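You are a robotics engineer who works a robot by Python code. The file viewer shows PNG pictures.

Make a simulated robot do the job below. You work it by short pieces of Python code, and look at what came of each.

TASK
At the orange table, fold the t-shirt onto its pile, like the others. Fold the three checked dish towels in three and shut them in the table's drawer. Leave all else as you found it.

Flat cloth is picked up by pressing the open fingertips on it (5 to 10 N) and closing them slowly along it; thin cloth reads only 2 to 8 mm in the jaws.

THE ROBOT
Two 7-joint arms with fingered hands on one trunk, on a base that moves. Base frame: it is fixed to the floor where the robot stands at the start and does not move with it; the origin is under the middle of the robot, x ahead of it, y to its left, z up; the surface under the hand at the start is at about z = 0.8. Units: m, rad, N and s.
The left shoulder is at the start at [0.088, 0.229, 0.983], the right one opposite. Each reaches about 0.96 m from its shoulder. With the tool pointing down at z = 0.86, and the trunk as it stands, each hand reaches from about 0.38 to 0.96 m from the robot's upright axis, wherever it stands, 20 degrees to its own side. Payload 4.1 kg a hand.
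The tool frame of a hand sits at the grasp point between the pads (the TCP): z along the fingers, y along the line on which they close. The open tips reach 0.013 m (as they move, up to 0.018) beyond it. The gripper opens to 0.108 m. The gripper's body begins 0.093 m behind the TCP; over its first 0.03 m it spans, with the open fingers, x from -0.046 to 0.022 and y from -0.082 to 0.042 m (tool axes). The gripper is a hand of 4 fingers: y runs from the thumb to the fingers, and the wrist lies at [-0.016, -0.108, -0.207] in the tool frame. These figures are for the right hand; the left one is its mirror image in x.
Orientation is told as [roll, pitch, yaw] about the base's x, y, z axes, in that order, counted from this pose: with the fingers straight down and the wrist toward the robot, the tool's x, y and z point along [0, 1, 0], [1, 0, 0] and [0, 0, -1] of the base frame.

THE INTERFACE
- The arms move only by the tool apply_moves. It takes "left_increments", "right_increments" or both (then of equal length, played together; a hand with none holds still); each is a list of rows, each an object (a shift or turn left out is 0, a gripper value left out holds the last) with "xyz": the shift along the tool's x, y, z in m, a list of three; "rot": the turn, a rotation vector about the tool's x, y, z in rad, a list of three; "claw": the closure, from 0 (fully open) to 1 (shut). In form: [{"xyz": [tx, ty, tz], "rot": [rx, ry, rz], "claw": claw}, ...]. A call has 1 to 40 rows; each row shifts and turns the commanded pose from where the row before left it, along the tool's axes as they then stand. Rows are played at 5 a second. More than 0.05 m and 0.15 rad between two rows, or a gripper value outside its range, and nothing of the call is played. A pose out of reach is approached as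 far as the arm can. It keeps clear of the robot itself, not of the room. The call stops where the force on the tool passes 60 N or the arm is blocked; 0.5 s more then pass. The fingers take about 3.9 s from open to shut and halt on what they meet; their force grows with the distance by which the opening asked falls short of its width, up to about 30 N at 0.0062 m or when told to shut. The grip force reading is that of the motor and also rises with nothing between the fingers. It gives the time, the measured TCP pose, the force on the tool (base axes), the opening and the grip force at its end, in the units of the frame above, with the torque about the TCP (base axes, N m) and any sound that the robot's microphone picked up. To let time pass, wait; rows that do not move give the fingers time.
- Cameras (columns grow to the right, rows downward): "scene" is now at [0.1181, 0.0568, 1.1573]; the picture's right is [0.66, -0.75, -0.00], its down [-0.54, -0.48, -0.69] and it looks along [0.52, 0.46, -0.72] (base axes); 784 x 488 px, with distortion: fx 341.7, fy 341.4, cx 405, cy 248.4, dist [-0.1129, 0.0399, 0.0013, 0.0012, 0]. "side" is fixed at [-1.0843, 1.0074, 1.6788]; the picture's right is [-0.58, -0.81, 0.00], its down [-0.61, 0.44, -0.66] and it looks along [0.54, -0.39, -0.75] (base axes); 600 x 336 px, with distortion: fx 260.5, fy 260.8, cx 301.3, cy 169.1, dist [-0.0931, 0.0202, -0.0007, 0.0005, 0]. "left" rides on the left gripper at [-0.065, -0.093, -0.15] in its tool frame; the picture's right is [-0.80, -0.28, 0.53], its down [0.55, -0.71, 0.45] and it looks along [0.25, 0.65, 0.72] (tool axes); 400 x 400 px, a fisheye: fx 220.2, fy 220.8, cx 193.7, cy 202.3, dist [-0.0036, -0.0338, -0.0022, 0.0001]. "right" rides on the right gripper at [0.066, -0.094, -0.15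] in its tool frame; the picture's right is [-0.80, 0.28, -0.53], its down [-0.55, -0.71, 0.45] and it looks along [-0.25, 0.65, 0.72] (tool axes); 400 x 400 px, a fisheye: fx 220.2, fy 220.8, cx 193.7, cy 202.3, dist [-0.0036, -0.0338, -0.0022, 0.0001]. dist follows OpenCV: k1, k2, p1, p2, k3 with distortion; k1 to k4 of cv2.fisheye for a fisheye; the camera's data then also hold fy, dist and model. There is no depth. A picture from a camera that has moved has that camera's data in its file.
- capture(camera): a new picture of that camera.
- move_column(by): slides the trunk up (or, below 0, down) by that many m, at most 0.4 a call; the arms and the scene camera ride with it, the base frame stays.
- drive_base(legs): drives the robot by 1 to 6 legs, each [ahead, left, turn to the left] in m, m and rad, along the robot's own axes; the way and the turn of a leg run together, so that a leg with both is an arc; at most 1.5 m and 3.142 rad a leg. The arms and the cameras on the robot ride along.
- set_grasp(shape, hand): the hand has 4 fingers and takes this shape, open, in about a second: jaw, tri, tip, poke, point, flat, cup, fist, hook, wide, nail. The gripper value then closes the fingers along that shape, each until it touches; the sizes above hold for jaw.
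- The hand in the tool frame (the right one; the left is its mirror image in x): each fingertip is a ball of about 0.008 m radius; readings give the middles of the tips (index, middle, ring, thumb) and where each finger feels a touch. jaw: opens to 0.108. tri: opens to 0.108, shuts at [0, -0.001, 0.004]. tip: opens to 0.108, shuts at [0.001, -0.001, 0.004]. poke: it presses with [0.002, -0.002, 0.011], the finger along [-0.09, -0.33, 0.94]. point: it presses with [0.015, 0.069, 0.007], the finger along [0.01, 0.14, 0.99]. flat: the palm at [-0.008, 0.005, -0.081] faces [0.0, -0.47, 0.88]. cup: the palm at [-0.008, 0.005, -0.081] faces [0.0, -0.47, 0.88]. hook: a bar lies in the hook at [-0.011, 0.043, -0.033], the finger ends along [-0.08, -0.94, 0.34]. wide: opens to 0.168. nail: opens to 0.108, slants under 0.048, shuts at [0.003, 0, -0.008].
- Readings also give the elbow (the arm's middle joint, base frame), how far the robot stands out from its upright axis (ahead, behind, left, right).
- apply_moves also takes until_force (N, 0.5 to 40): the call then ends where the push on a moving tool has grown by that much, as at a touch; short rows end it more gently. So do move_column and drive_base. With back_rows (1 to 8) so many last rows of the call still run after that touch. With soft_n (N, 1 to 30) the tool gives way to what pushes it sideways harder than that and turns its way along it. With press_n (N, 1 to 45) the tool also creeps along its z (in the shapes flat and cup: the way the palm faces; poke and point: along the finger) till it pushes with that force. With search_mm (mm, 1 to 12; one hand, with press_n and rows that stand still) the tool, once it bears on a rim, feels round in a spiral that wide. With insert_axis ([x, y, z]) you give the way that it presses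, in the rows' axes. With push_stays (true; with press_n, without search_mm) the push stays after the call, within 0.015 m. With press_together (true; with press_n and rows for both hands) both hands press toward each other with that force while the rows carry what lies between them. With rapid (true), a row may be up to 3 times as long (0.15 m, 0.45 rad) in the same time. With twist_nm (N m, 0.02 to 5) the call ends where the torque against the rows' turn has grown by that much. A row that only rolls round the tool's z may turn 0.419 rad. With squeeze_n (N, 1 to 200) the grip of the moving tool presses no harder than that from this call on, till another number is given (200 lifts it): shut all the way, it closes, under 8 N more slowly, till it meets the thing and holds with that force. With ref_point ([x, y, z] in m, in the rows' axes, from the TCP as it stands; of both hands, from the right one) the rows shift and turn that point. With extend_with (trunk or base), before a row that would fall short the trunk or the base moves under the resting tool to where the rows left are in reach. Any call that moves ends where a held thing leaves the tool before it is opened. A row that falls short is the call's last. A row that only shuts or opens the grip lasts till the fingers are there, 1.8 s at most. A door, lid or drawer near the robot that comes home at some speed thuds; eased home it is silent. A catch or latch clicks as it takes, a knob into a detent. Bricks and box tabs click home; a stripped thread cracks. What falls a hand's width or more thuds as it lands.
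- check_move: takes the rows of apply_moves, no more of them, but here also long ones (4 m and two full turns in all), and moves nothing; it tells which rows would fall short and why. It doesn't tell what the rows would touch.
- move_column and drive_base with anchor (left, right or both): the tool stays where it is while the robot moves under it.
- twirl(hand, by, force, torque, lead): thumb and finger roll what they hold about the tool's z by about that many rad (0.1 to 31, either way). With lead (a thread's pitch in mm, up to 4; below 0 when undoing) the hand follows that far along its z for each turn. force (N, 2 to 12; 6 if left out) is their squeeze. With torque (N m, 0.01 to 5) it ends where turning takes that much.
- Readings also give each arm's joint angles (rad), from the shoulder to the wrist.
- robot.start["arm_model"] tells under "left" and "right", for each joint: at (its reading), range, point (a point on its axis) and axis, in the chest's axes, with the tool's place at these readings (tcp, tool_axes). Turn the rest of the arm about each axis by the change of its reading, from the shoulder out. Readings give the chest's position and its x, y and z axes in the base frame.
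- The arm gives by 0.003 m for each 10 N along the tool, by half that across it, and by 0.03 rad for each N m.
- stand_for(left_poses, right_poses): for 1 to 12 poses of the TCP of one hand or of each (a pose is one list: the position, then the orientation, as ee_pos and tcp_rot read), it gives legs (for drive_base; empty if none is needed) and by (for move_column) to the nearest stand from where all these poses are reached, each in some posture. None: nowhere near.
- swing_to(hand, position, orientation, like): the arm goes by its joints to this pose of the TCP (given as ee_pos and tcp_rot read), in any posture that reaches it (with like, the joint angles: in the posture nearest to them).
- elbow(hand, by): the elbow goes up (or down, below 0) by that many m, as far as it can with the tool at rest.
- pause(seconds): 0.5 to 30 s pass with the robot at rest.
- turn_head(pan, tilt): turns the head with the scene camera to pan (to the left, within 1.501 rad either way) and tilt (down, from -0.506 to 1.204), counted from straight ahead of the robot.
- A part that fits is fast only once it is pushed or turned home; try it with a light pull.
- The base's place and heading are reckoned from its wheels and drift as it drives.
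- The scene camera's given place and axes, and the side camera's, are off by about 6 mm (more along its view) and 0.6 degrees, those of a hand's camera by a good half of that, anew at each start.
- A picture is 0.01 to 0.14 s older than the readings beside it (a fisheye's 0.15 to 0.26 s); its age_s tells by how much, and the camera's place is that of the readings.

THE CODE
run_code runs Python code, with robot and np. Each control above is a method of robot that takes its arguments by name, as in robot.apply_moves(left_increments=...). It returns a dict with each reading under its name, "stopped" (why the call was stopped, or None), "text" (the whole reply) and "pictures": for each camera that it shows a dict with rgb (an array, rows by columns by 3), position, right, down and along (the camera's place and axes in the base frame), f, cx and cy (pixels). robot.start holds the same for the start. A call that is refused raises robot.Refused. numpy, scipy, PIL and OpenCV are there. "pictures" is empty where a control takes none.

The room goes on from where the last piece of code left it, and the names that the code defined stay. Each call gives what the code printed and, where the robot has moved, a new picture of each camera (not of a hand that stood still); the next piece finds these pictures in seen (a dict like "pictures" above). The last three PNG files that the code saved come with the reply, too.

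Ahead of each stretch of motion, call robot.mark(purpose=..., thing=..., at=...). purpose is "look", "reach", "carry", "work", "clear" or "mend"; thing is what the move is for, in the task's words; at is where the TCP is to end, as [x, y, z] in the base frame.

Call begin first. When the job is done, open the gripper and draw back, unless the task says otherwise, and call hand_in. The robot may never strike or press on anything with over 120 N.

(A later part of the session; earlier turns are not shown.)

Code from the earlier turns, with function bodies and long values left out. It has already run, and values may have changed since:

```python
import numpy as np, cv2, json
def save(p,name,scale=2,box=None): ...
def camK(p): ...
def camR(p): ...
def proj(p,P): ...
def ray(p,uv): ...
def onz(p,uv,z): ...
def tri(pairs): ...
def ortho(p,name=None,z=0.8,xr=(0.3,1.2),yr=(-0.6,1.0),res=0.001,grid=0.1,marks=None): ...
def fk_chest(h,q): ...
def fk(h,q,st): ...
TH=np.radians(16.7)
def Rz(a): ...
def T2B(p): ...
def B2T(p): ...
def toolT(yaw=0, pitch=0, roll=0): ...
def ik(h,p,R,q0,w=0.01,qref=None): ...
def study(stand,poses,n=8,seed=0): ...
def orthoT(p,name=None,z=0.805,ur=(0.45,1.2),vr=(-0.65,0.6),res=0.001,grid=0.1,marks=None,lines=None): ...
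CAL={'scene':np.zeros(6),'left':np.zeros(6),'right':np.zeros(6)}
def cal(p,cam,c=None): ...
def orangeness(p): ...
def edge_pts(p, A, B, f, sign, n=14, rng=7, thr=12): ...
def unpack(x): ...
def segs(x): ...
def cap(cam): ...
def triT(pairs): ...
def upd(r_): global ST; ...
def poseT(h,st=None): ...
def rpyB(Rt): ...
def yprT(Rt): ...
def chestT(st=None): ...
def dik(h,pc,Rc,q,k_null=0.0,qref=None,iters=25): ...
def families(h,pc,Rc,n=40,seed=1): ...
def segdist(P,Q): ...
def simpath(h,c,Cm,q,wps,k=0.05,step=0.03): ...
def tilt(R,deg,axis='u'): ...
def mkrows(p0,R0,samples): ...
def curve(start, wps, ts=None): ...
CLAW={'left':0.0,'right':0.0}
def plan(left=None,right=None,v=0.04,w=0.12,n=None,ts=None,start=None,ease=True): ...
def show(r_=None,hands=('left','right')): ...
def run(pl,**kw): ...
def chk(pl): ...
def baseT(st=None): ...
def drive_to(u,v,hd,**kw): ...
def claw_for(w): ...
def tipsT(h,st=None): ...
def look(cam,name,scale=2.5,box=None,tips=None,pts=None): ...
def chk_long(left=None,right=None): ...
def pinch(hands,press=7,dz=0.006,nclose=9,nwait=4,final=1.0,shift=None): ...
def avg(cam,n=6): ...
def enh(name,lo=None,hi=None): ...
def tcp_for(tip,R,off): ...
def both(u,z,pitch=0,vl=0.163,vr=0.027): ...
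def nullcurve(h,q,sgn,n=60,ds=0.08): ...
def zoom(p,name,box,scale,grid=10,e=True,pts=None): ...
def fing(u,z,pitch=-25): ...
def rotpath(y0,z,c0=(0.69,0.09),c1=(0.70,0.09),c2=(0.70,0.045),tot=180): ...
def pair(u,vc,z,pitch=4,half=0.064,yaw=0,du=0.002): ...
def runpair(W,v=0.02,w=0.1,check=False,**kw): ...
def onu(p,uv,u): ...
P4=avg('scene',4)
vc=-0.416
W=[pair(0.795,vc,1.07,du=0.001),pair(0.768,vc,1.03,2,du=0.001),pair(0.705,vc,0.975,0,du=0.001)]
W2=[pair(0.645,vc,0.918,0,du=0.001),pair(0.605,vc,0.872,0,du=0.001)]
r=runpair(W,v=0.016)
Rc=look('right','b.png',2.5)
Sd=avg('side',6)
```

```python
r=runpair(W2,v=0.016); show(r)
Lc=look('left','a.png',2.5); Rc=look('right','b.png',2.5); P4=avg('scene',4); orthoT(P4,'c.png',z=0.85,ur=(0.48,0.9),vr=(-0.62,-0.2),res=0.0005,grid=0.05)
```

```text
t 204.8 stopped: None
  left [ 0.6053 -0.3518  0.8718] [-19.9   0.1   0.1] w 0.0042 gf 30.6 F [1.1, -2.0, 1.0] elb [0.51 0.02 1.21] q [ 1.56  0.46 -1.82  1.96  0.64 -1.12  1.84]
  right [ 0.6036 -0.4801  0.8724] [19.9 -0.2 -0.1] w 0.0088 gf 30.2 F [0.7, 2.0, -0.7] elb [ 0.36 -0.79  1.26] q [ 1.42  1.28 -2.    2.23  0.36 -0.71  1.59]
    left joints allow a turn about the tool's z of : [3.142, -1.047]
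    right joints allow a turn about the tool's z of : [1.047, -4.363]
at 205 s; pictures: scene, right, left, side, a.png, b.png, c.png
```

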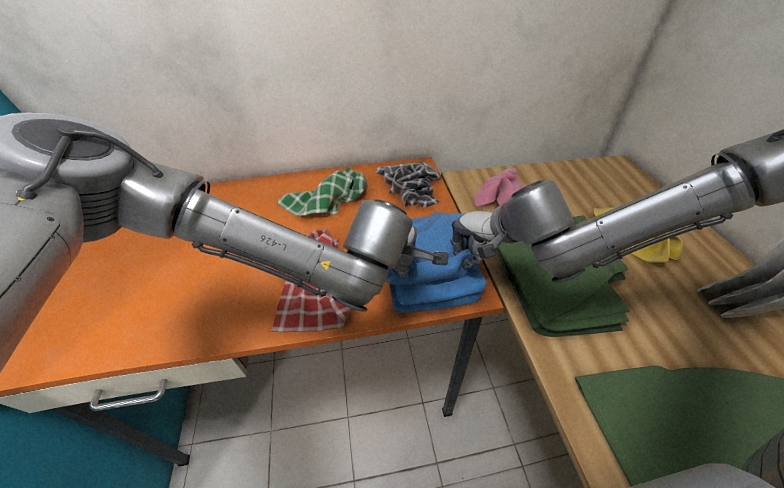

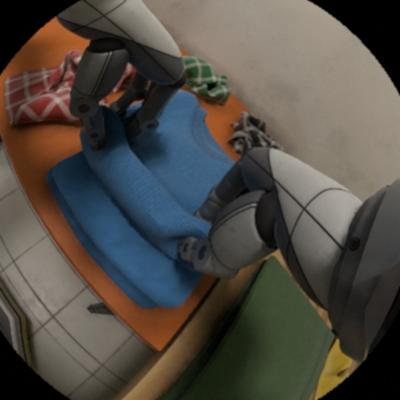

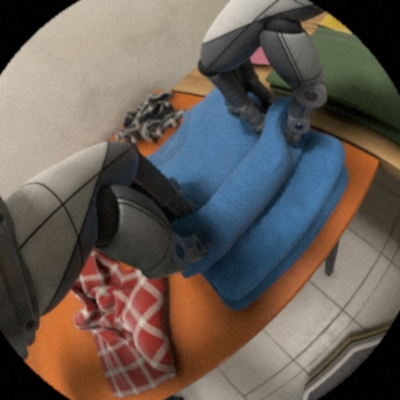

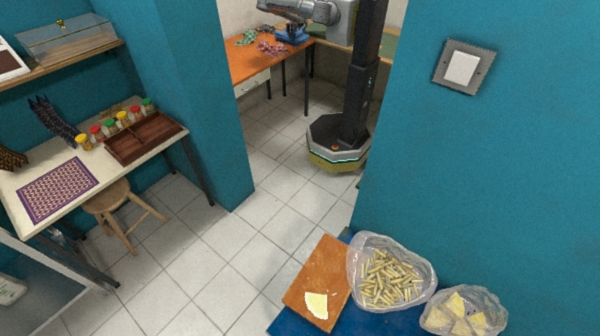

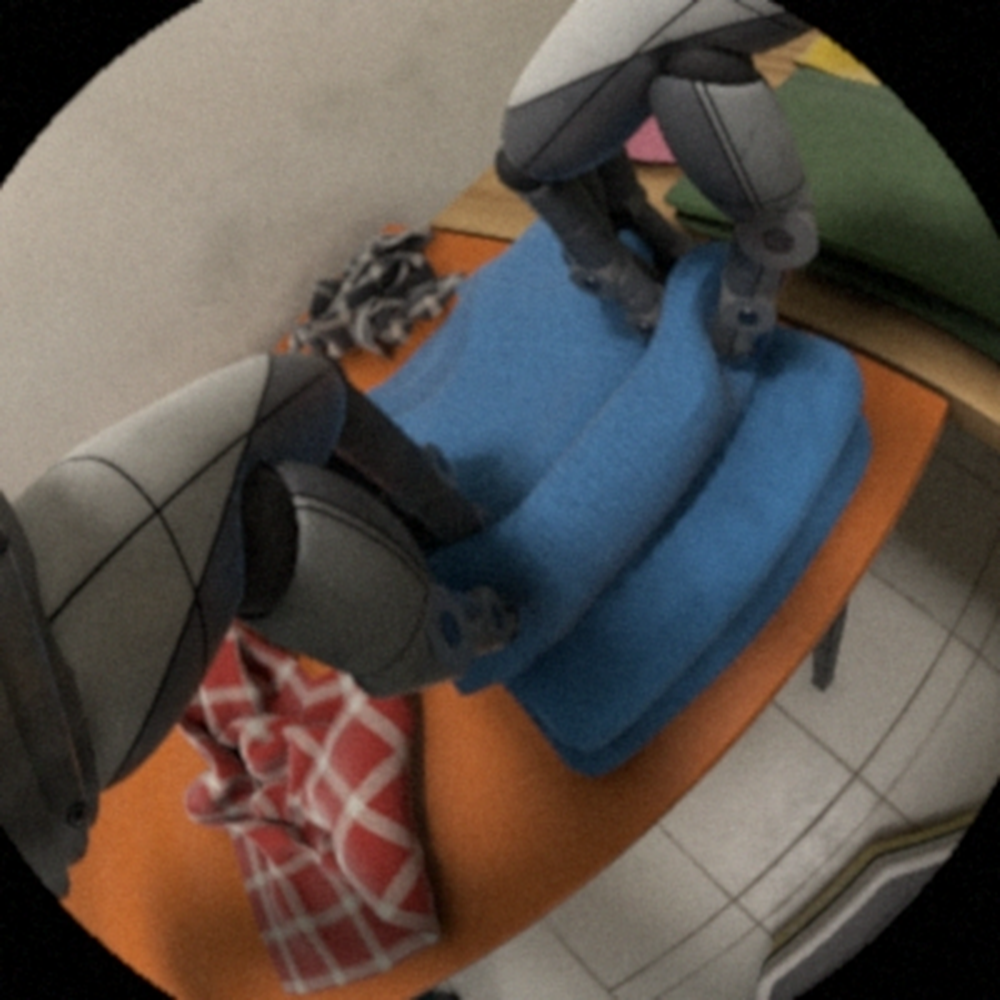

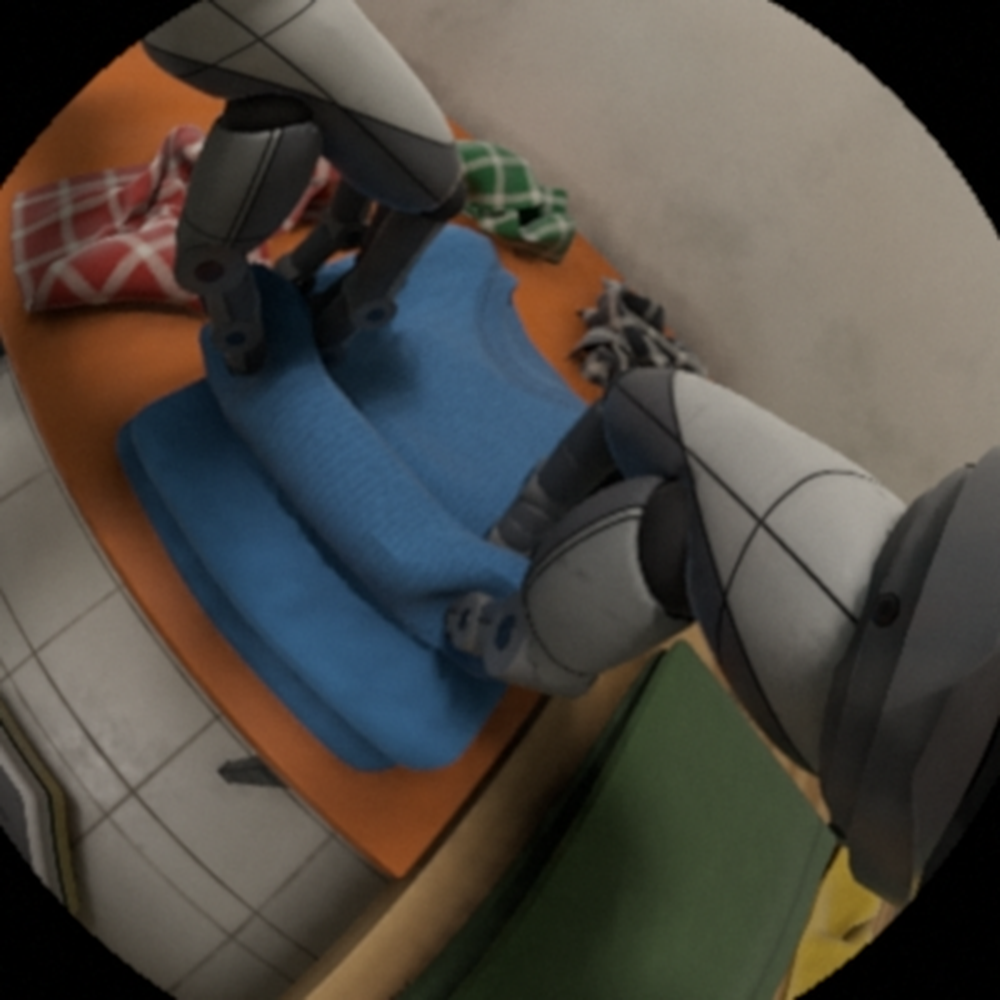

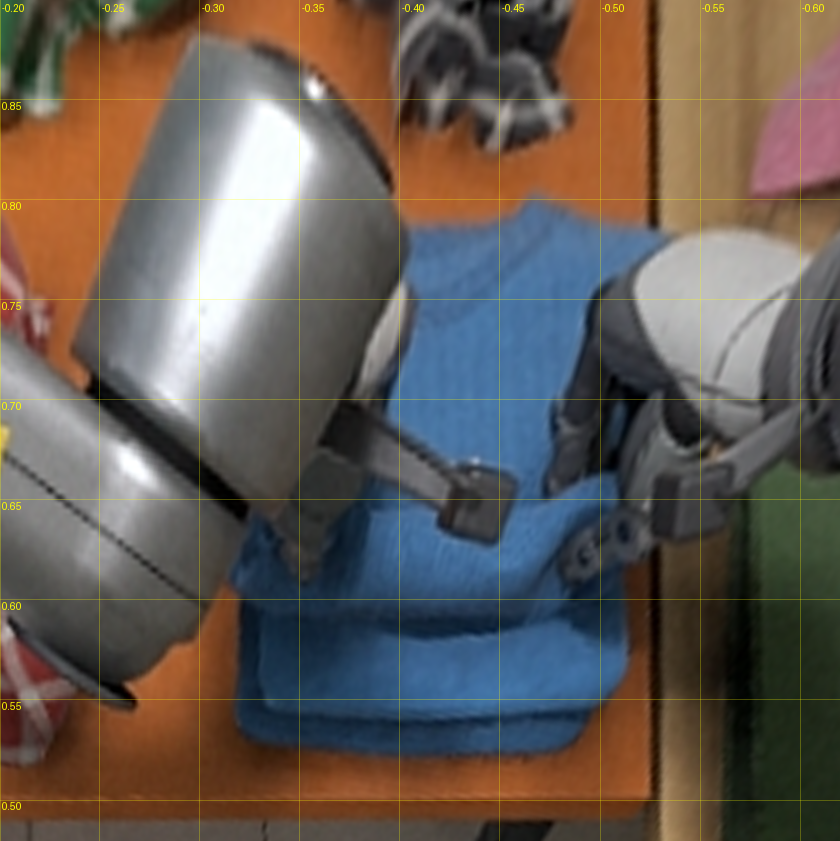

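```python
robot.mark(purpose='clear',thing='t-shirt on its pile',at=list(T2B([0.62,-0.2,0.98])))
cl=claw_for(0.06)
a=pair(0.570,vc,0.868,0,half=0.074,du=0.001); b=pair(0.565,vc,0.90,0,half=0.075,du=0.001)
r=run(plan(left=[a[0]+(cl,),b[0]+(cl,)],right=[a[1]+(cl,),b[1]+(cl,)],n=15,ts=[0,0.78,1],ease=False)); show(r)
Lc=look('left','a.png',2.5); Rc=look('right','b.png',2.5); P4=avg('scene',4); orthoT(P4,'c.png',z=0.85,ur=(0.48,0.9),vr=(-0.62,-0.2),res=0.0005,grid=0.05)
```

```text
t 209.0 stopped: None
  left [ 0.5655 -0.3398  0.9001] [-20.3  -0.3  -0.4] w 0.0596 gf 0.0 F [-0.3, 0.8, 0.1] elb [0.5  0.03 1.23] q [ 1.6   0.51 -1.8   2.12  0.66 -1.19  1.9 ]
  right [ 0.5641 -0.4901  0.8997] [19.8 -0.3 -0.1] w 0.0596 gf 0.1 F [0.6, -1.4, -1.4] elb [ 0.33 -0.8   1.27] q [ 1.46  1.39 -2.03  2.37  0.35 -0.76  1.58]
    left joints allow a turn about the tool's z of : [2.967, -1.396]
    right joints allow a turn about the tool's z of : [1.396, -6.283]
at 209 s; pictures: scene, right, left, side, a.png, b.png, c.png
```

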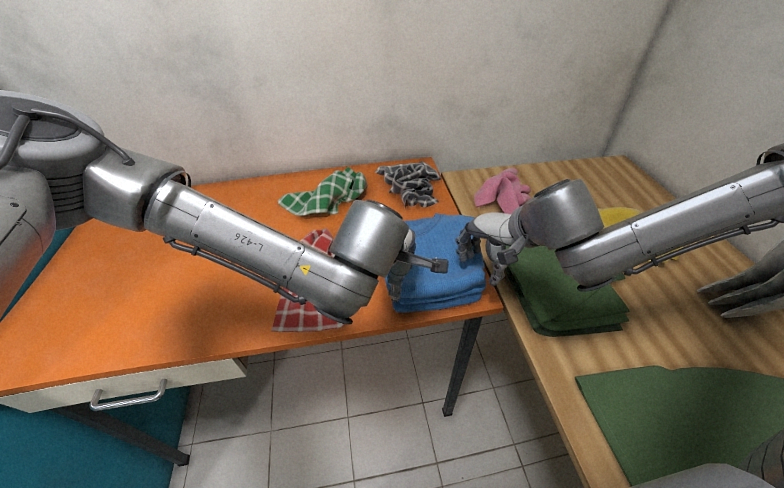

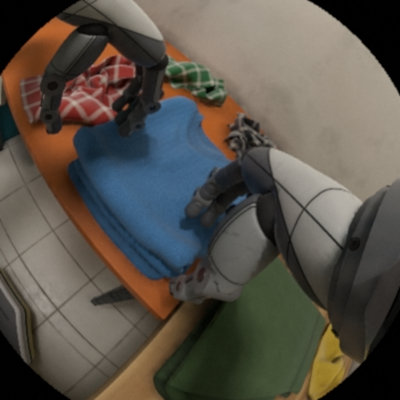

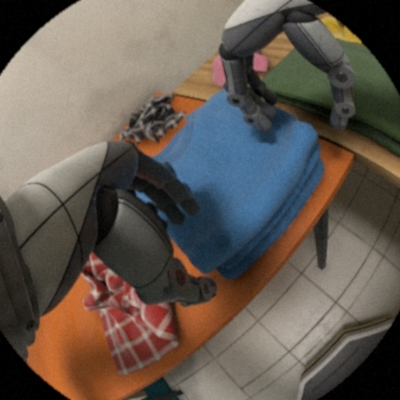

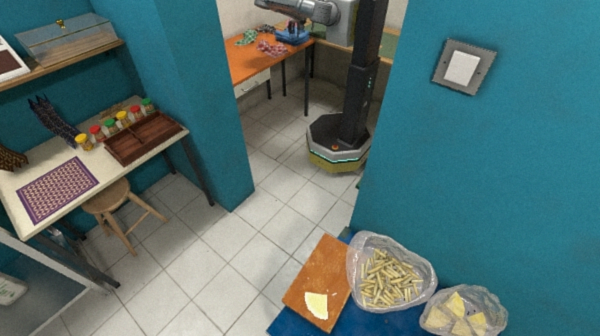

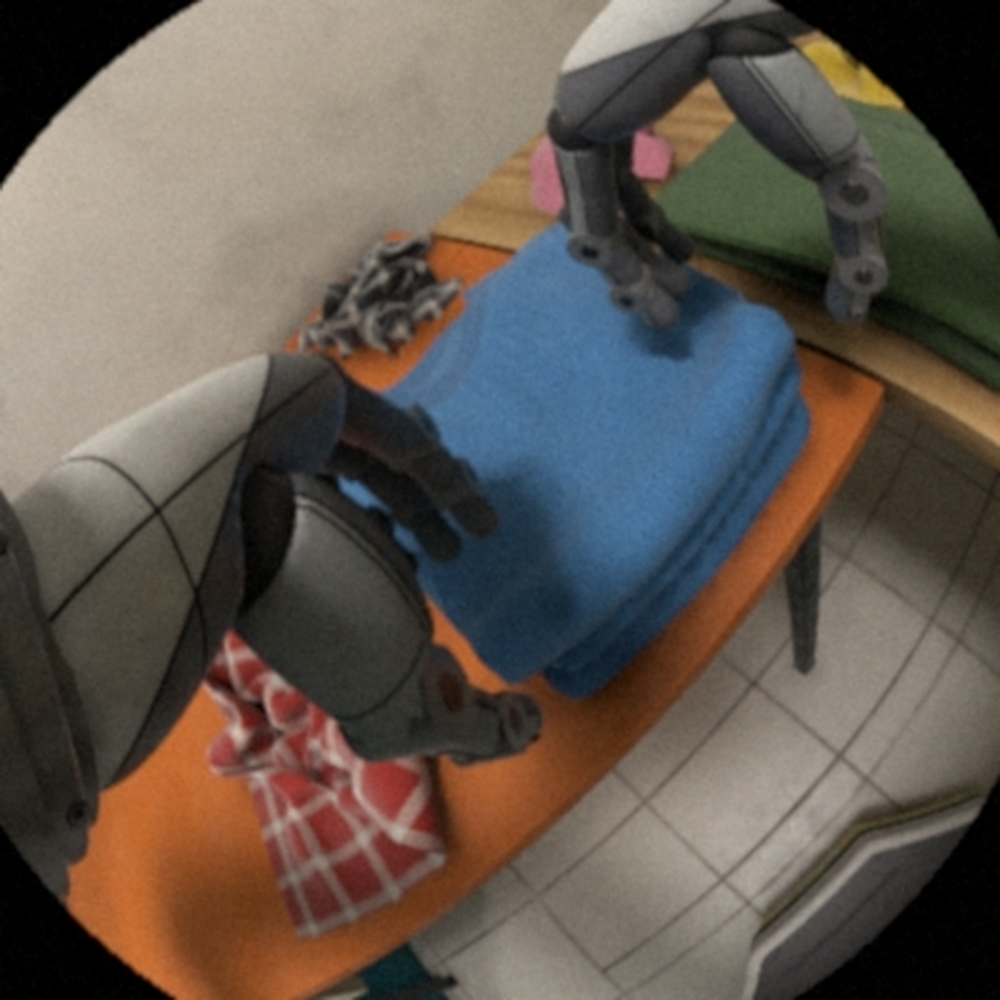

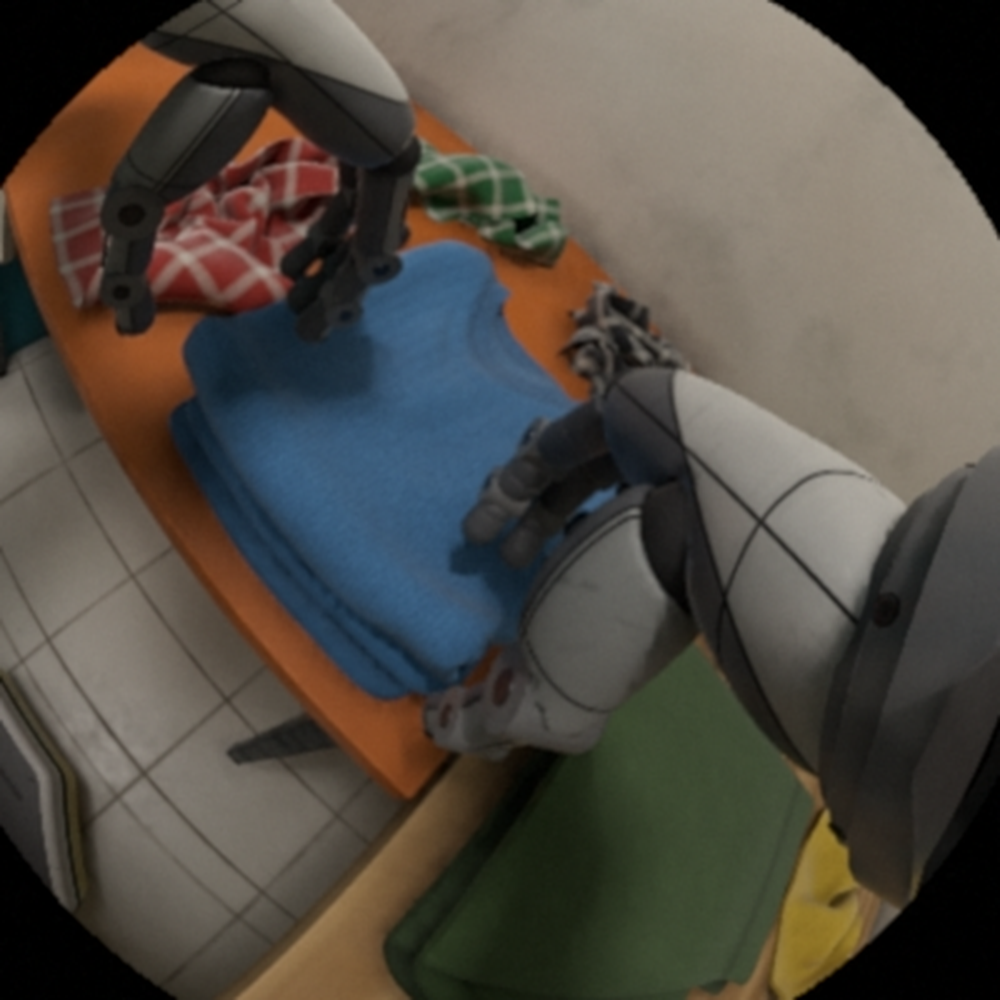

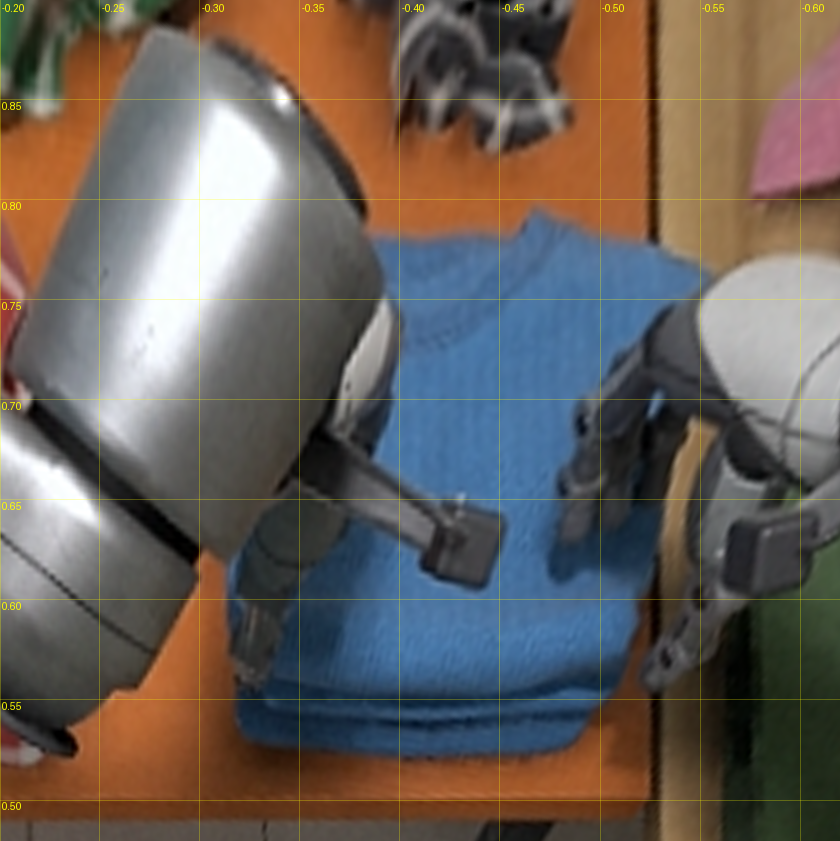

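```python
p=avg('scene',4)
save(p,'s.png',2)
p2=avg('side',4)
save(p2,'sd.png',2)
orthoT(p,'o.png',0.86,(0.5,1.15),(-0.7,0.1),0.001)
```

```text
at 209 s; pictures: s.png, sd.png, o.png
```

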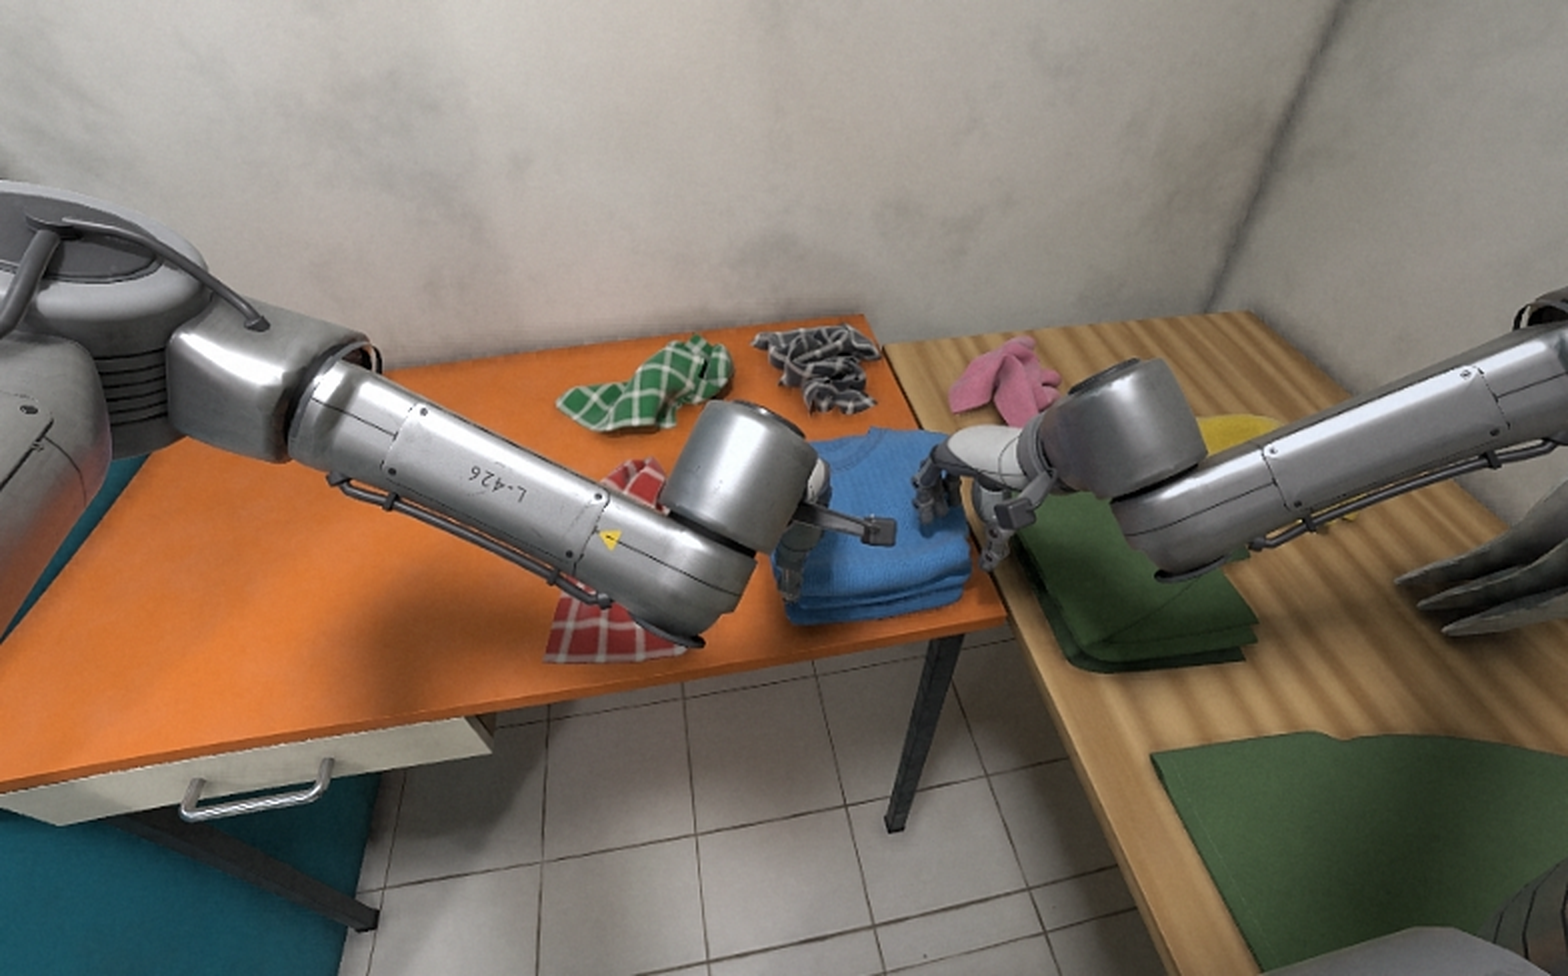

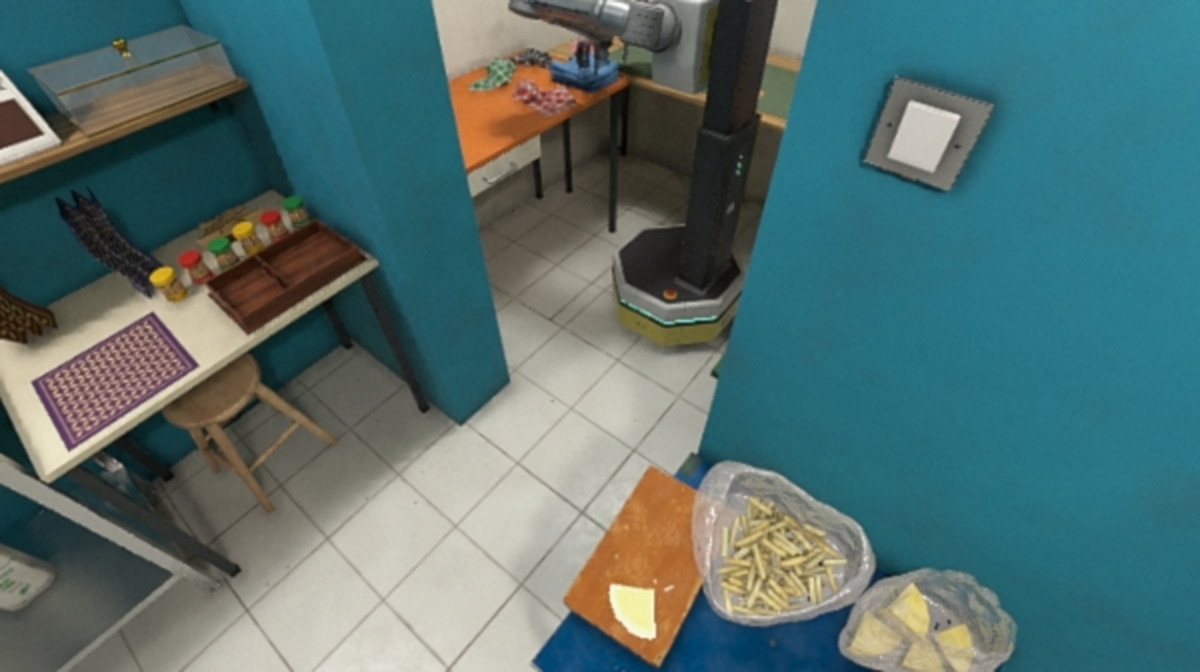

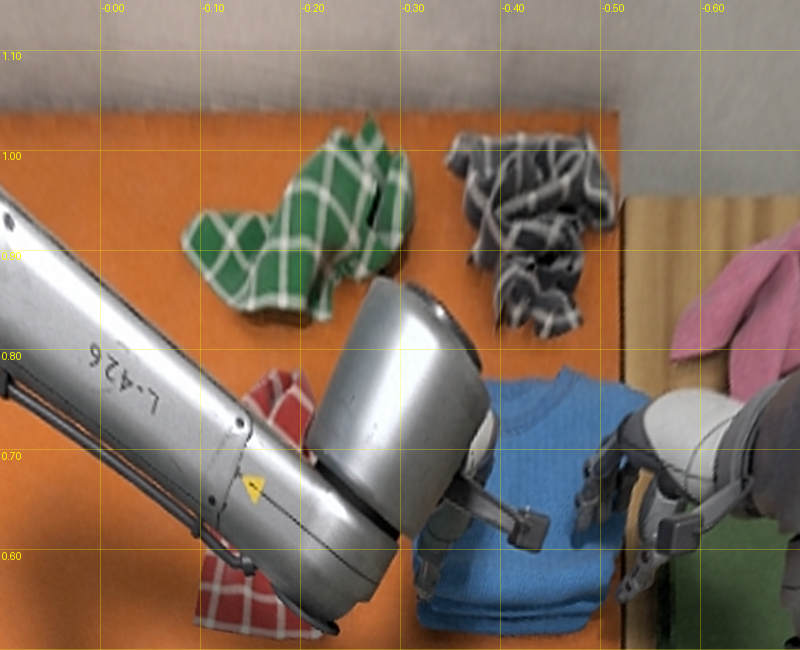

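```python
pl_=avg('left',3); pr_=avg('right',3)
save(pl_,'l.png',2.5); save(pr_,'r.png',2.5)
```

```text
at 209 s; pictures: l.png, r.png
```

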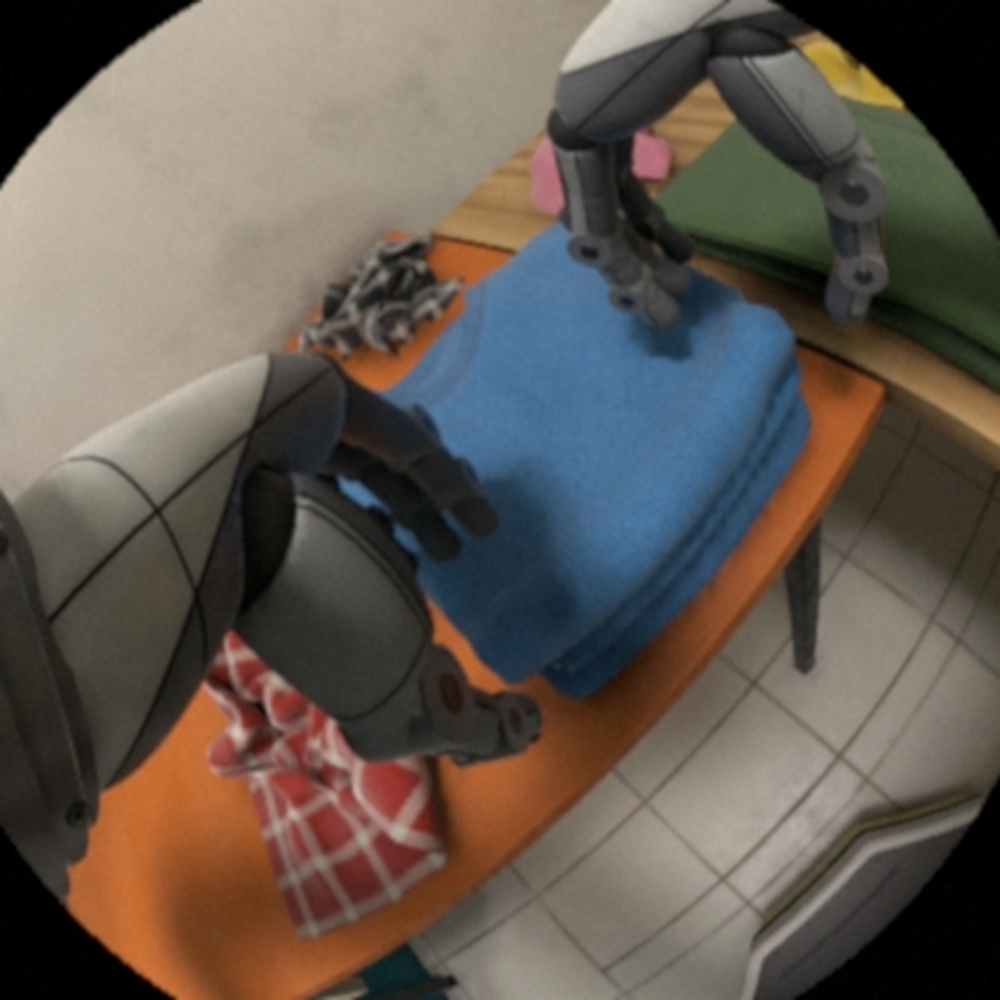

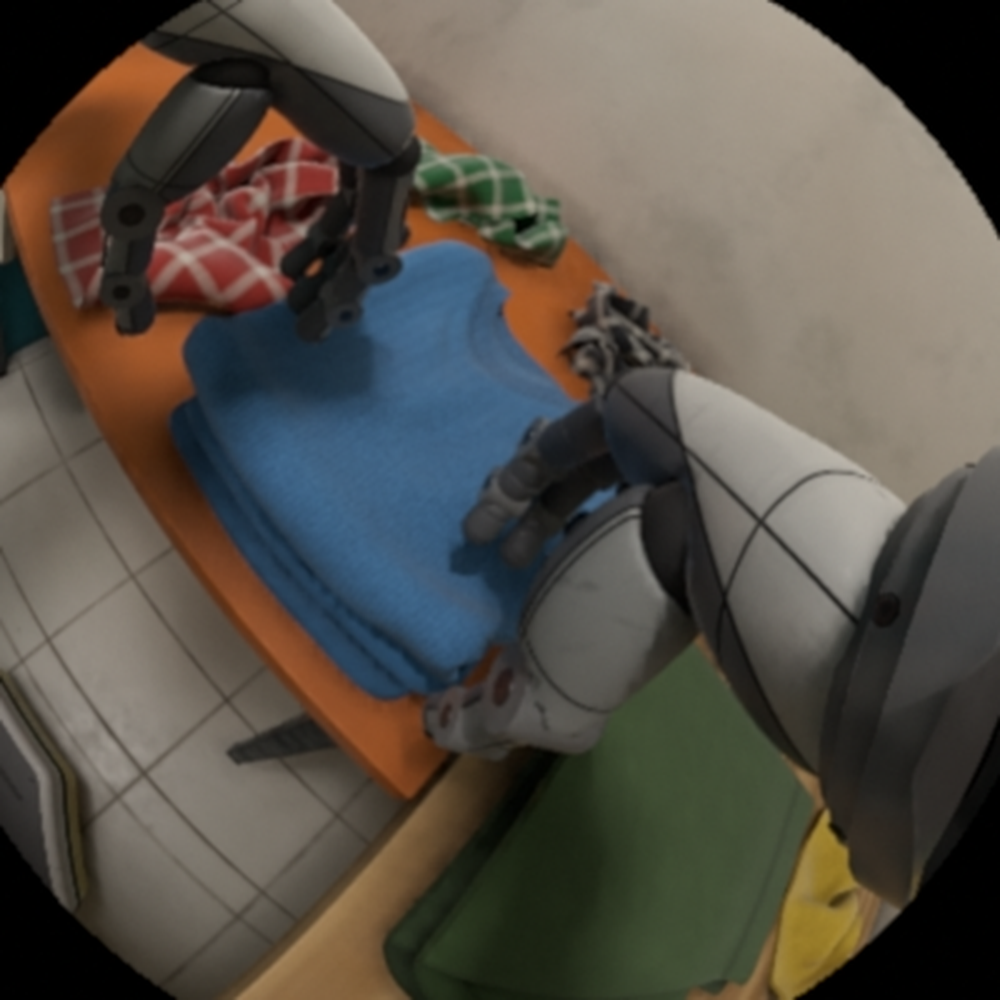

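```python
orthoT(pl_,'l.png',0.86,(0.5,0.9),(-0.65,-0.2),0.0005,grid=0.05)
orthoT(pr_,'r.png',0.86,(0.5,0.9),(-0.65,-0.2),0.0005,grid=0.05)
show()
```

```text
t 209.0 stopped: None
  left [ 0.5655 -0.3398  0.9001] [-20.3  -0.3  -0.4] w 0.0596 gf 0.0 F [-0.3, 0.8, 0.1] elb [0.5  0.03 1.23] q [ 1.6   0.51 -1.8   2.12  0.66 -1.19  1.9 ]
  right [ 0.5641 -0.4901  0.8997] [19.8 -0.3 -0.1] w 0.0596 gf 0.1 F [0.6, -1.4, -1.4] elb [ 0.33 -0.8   1.27] q [ 1.46  1.39 -2.03  2.37  0.35 -0.76  1.58]
    left joints allow a turn about the tool's z of : [2.967, -1.396]
    right joints allow a turn about the tool's z of : [1.396, -6.283]
at 209 s; pictures: l.png, r.png
```

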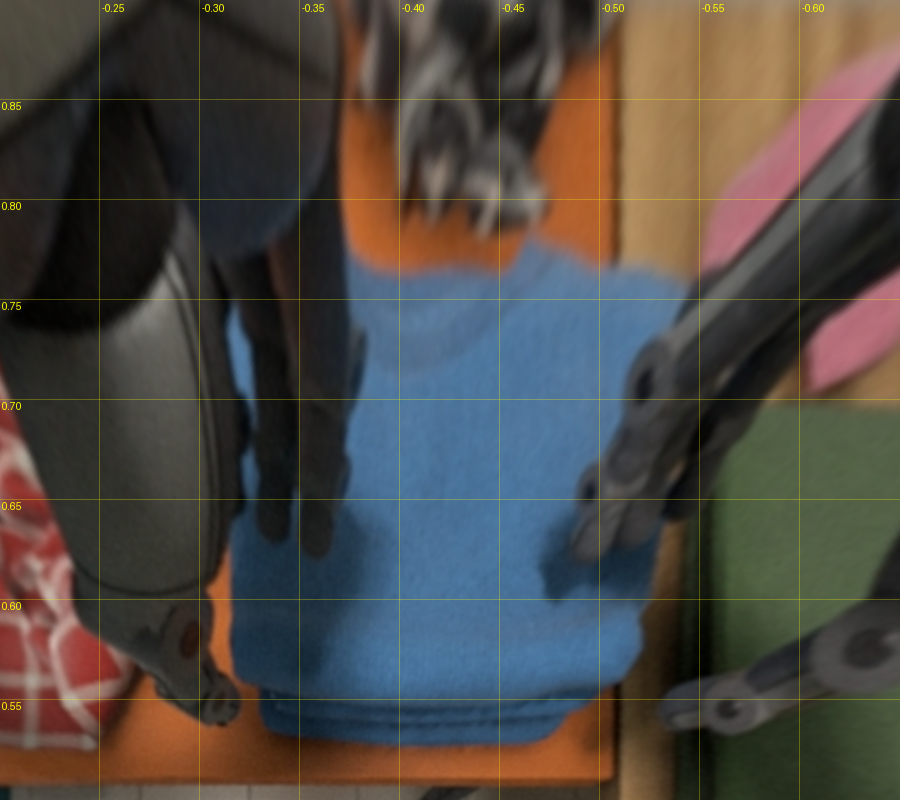

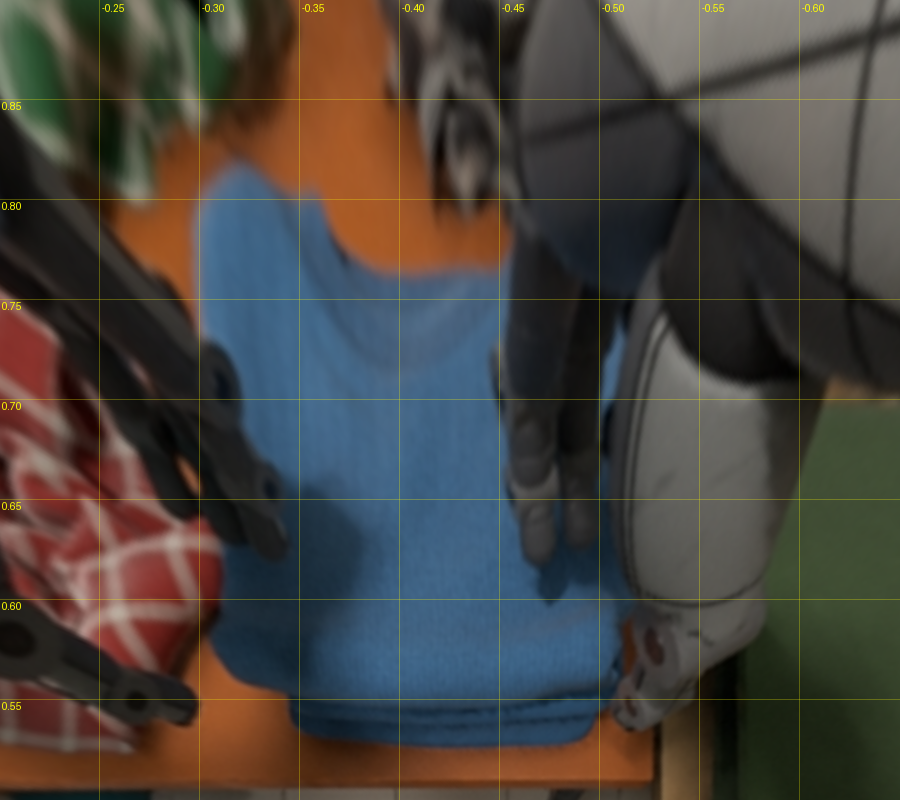

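```python
robot.mark(purpose='clear',thing='t-shirt',at=list(T2B([0.56,0.06,0.98])))
pl=plan(left=[([0.56,-0.28,0.95],toolT(-25),CLAW['left']),([0.56,0.06,0.98],toolT(-45),CLAW['left'])],
        right=[([0.555,-0.51,0.95],toolT(22),CLAW['right']),([0.53,-0.60,1.0],toolT(30),CLAW['right'])],v=0.045)
chk(pl)
r=run(pl); show(r)
p=avg('scene',4); save(p,'s.png',2)
orthoT(p,'o.png',0.86,(0.5,0.9),(-0.65,-0.2),0.0005,grid=0.05)
pr_=avg('right',3); save(pr_,'r.png',2.5)
```

```text
12 rows: every row is in reach
t 212.6 stopped: None
  left [0.5599 0.0599 0.9802] [-44.7  -0.1   0.1] w 0.0598 gf 0.0 F [-0.2, 1.2, -0.3] elb [0.24 0.33 1.34] q [ 1.81  1.63 -2.12  2.33  1.34 -0.42  0.33]
  right [ 0.5299 -0.6002  0.9992] [30.   0.5  0.1] w 0.0596 gf 0.1 F [-0.4, 0.1, 0.6] elb [ 0.17 -0.85  1.33] q [ 1.85  1.83 -2.18  2.44  1.09 -0.53  0.66]
    left joints allow a turn about the tool's z of : [0.0, 0.0]
    right joints allow a turn about the tool's z of : [0.349, -0.175]
at 213 s; pictures: scene, right, left, side, s.png, o.png, r.png
```

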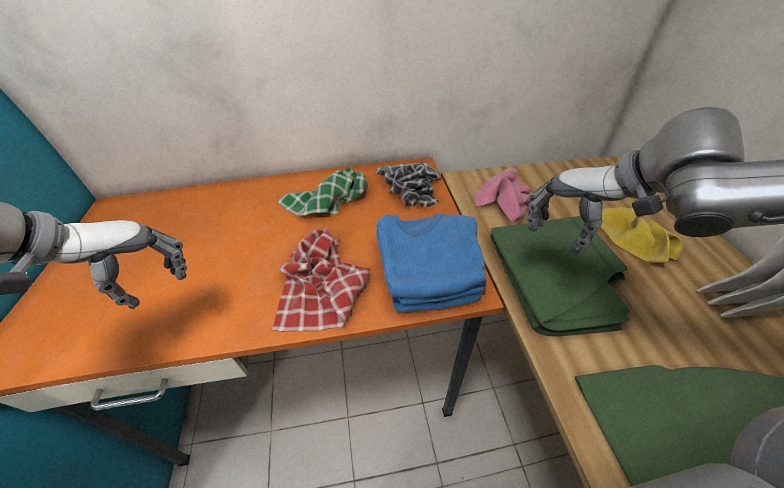

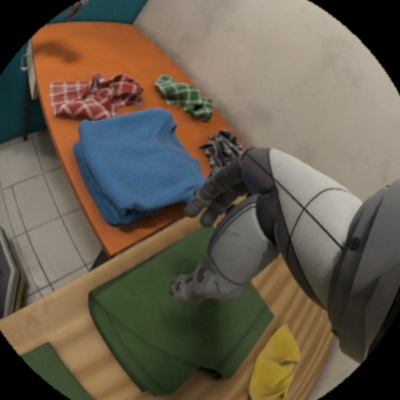

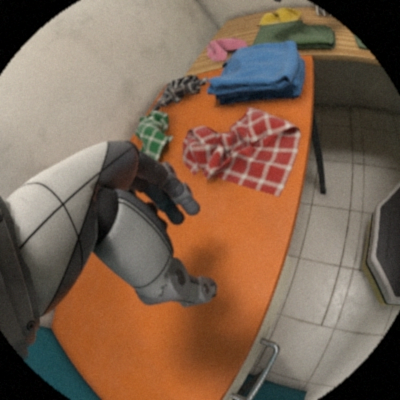

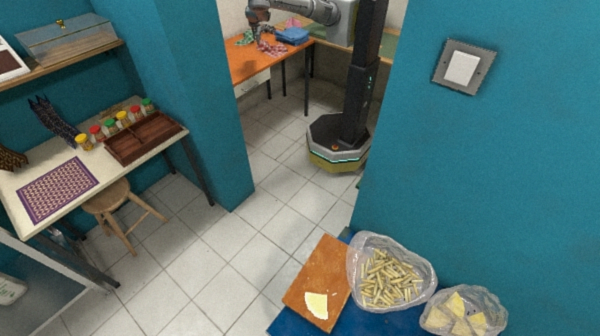

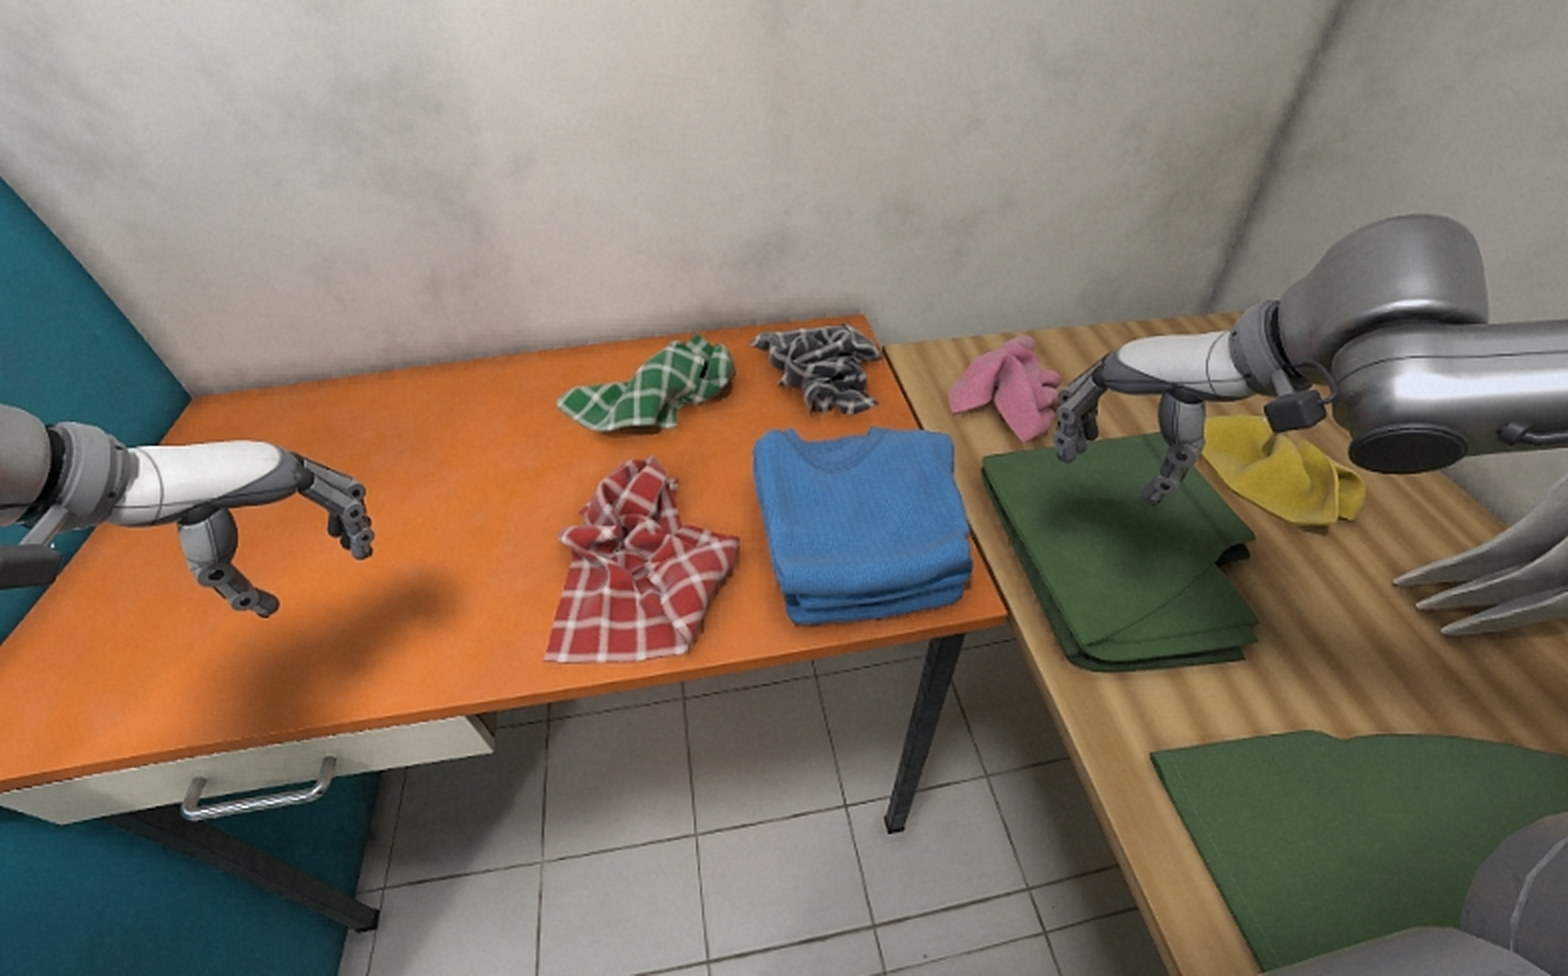

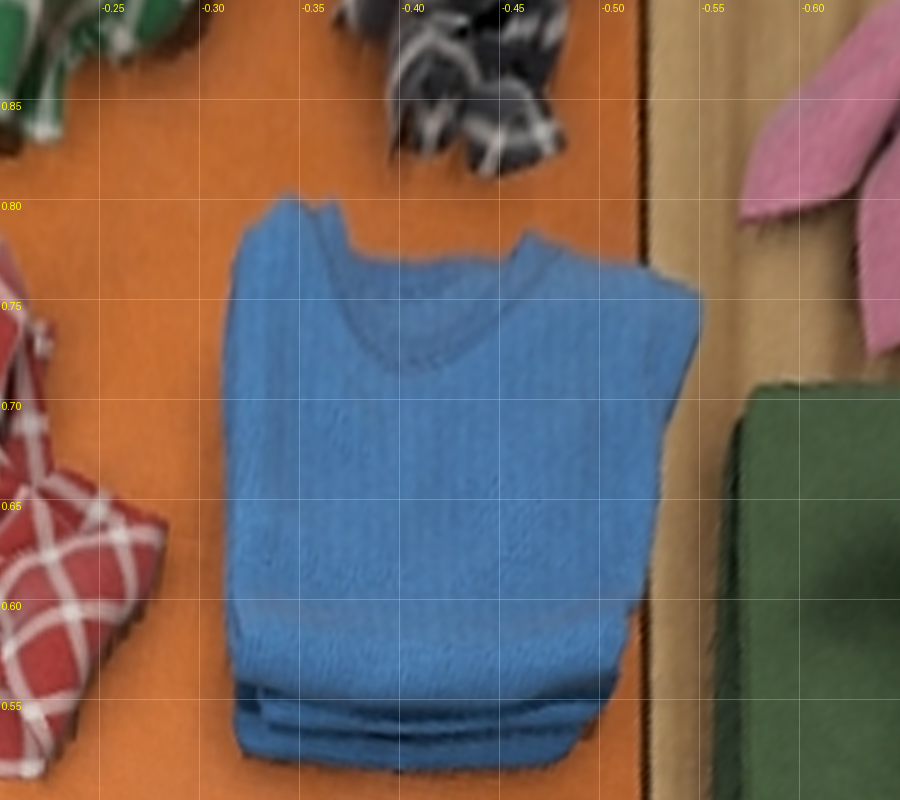

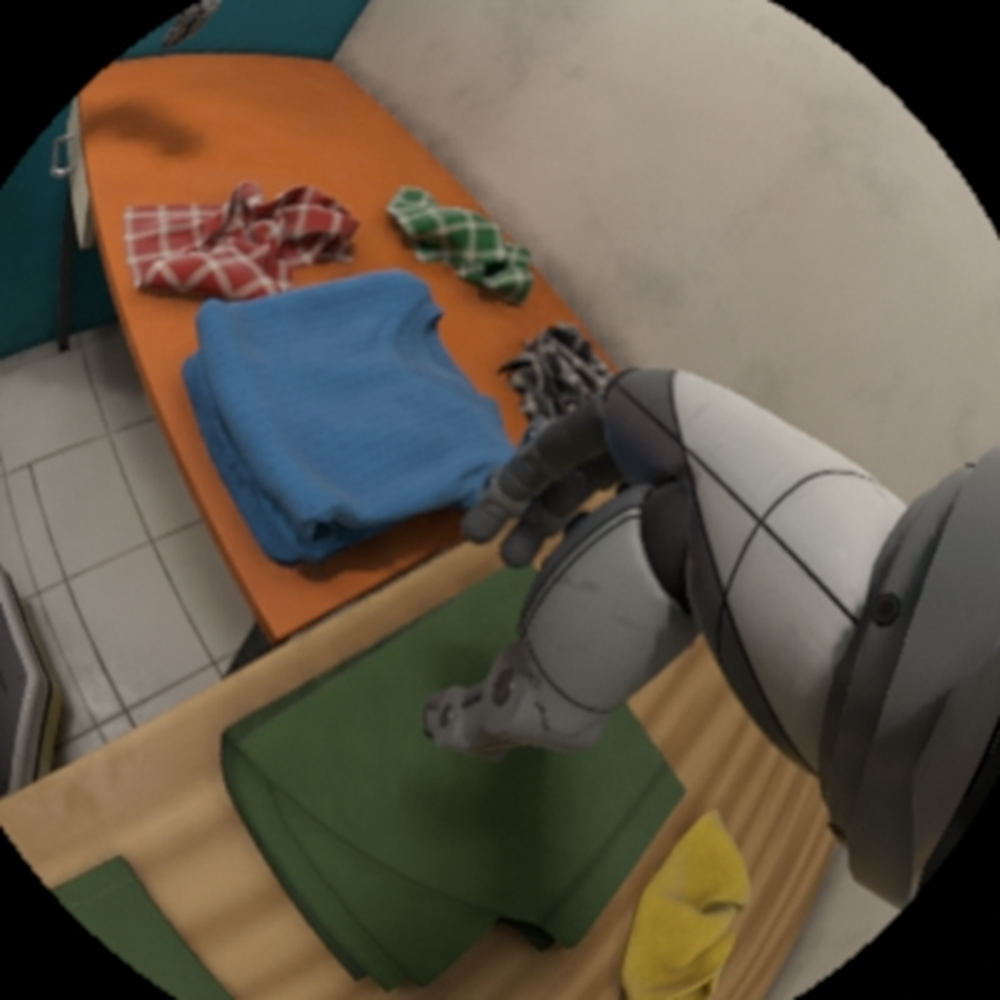

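```python
pl_=avg('left',6); pr_=avg('right',6); p=avg('scene',6)
zoom(pl_,'l.png',(195,25,320,120),8)
zoom(pr_,'r.png',(60,95,230,240),6)
zoom(p,'s.png',(360,200,500,325),8)
```

```text
at 213 s; pictures: l.png, r.png, s.png
```

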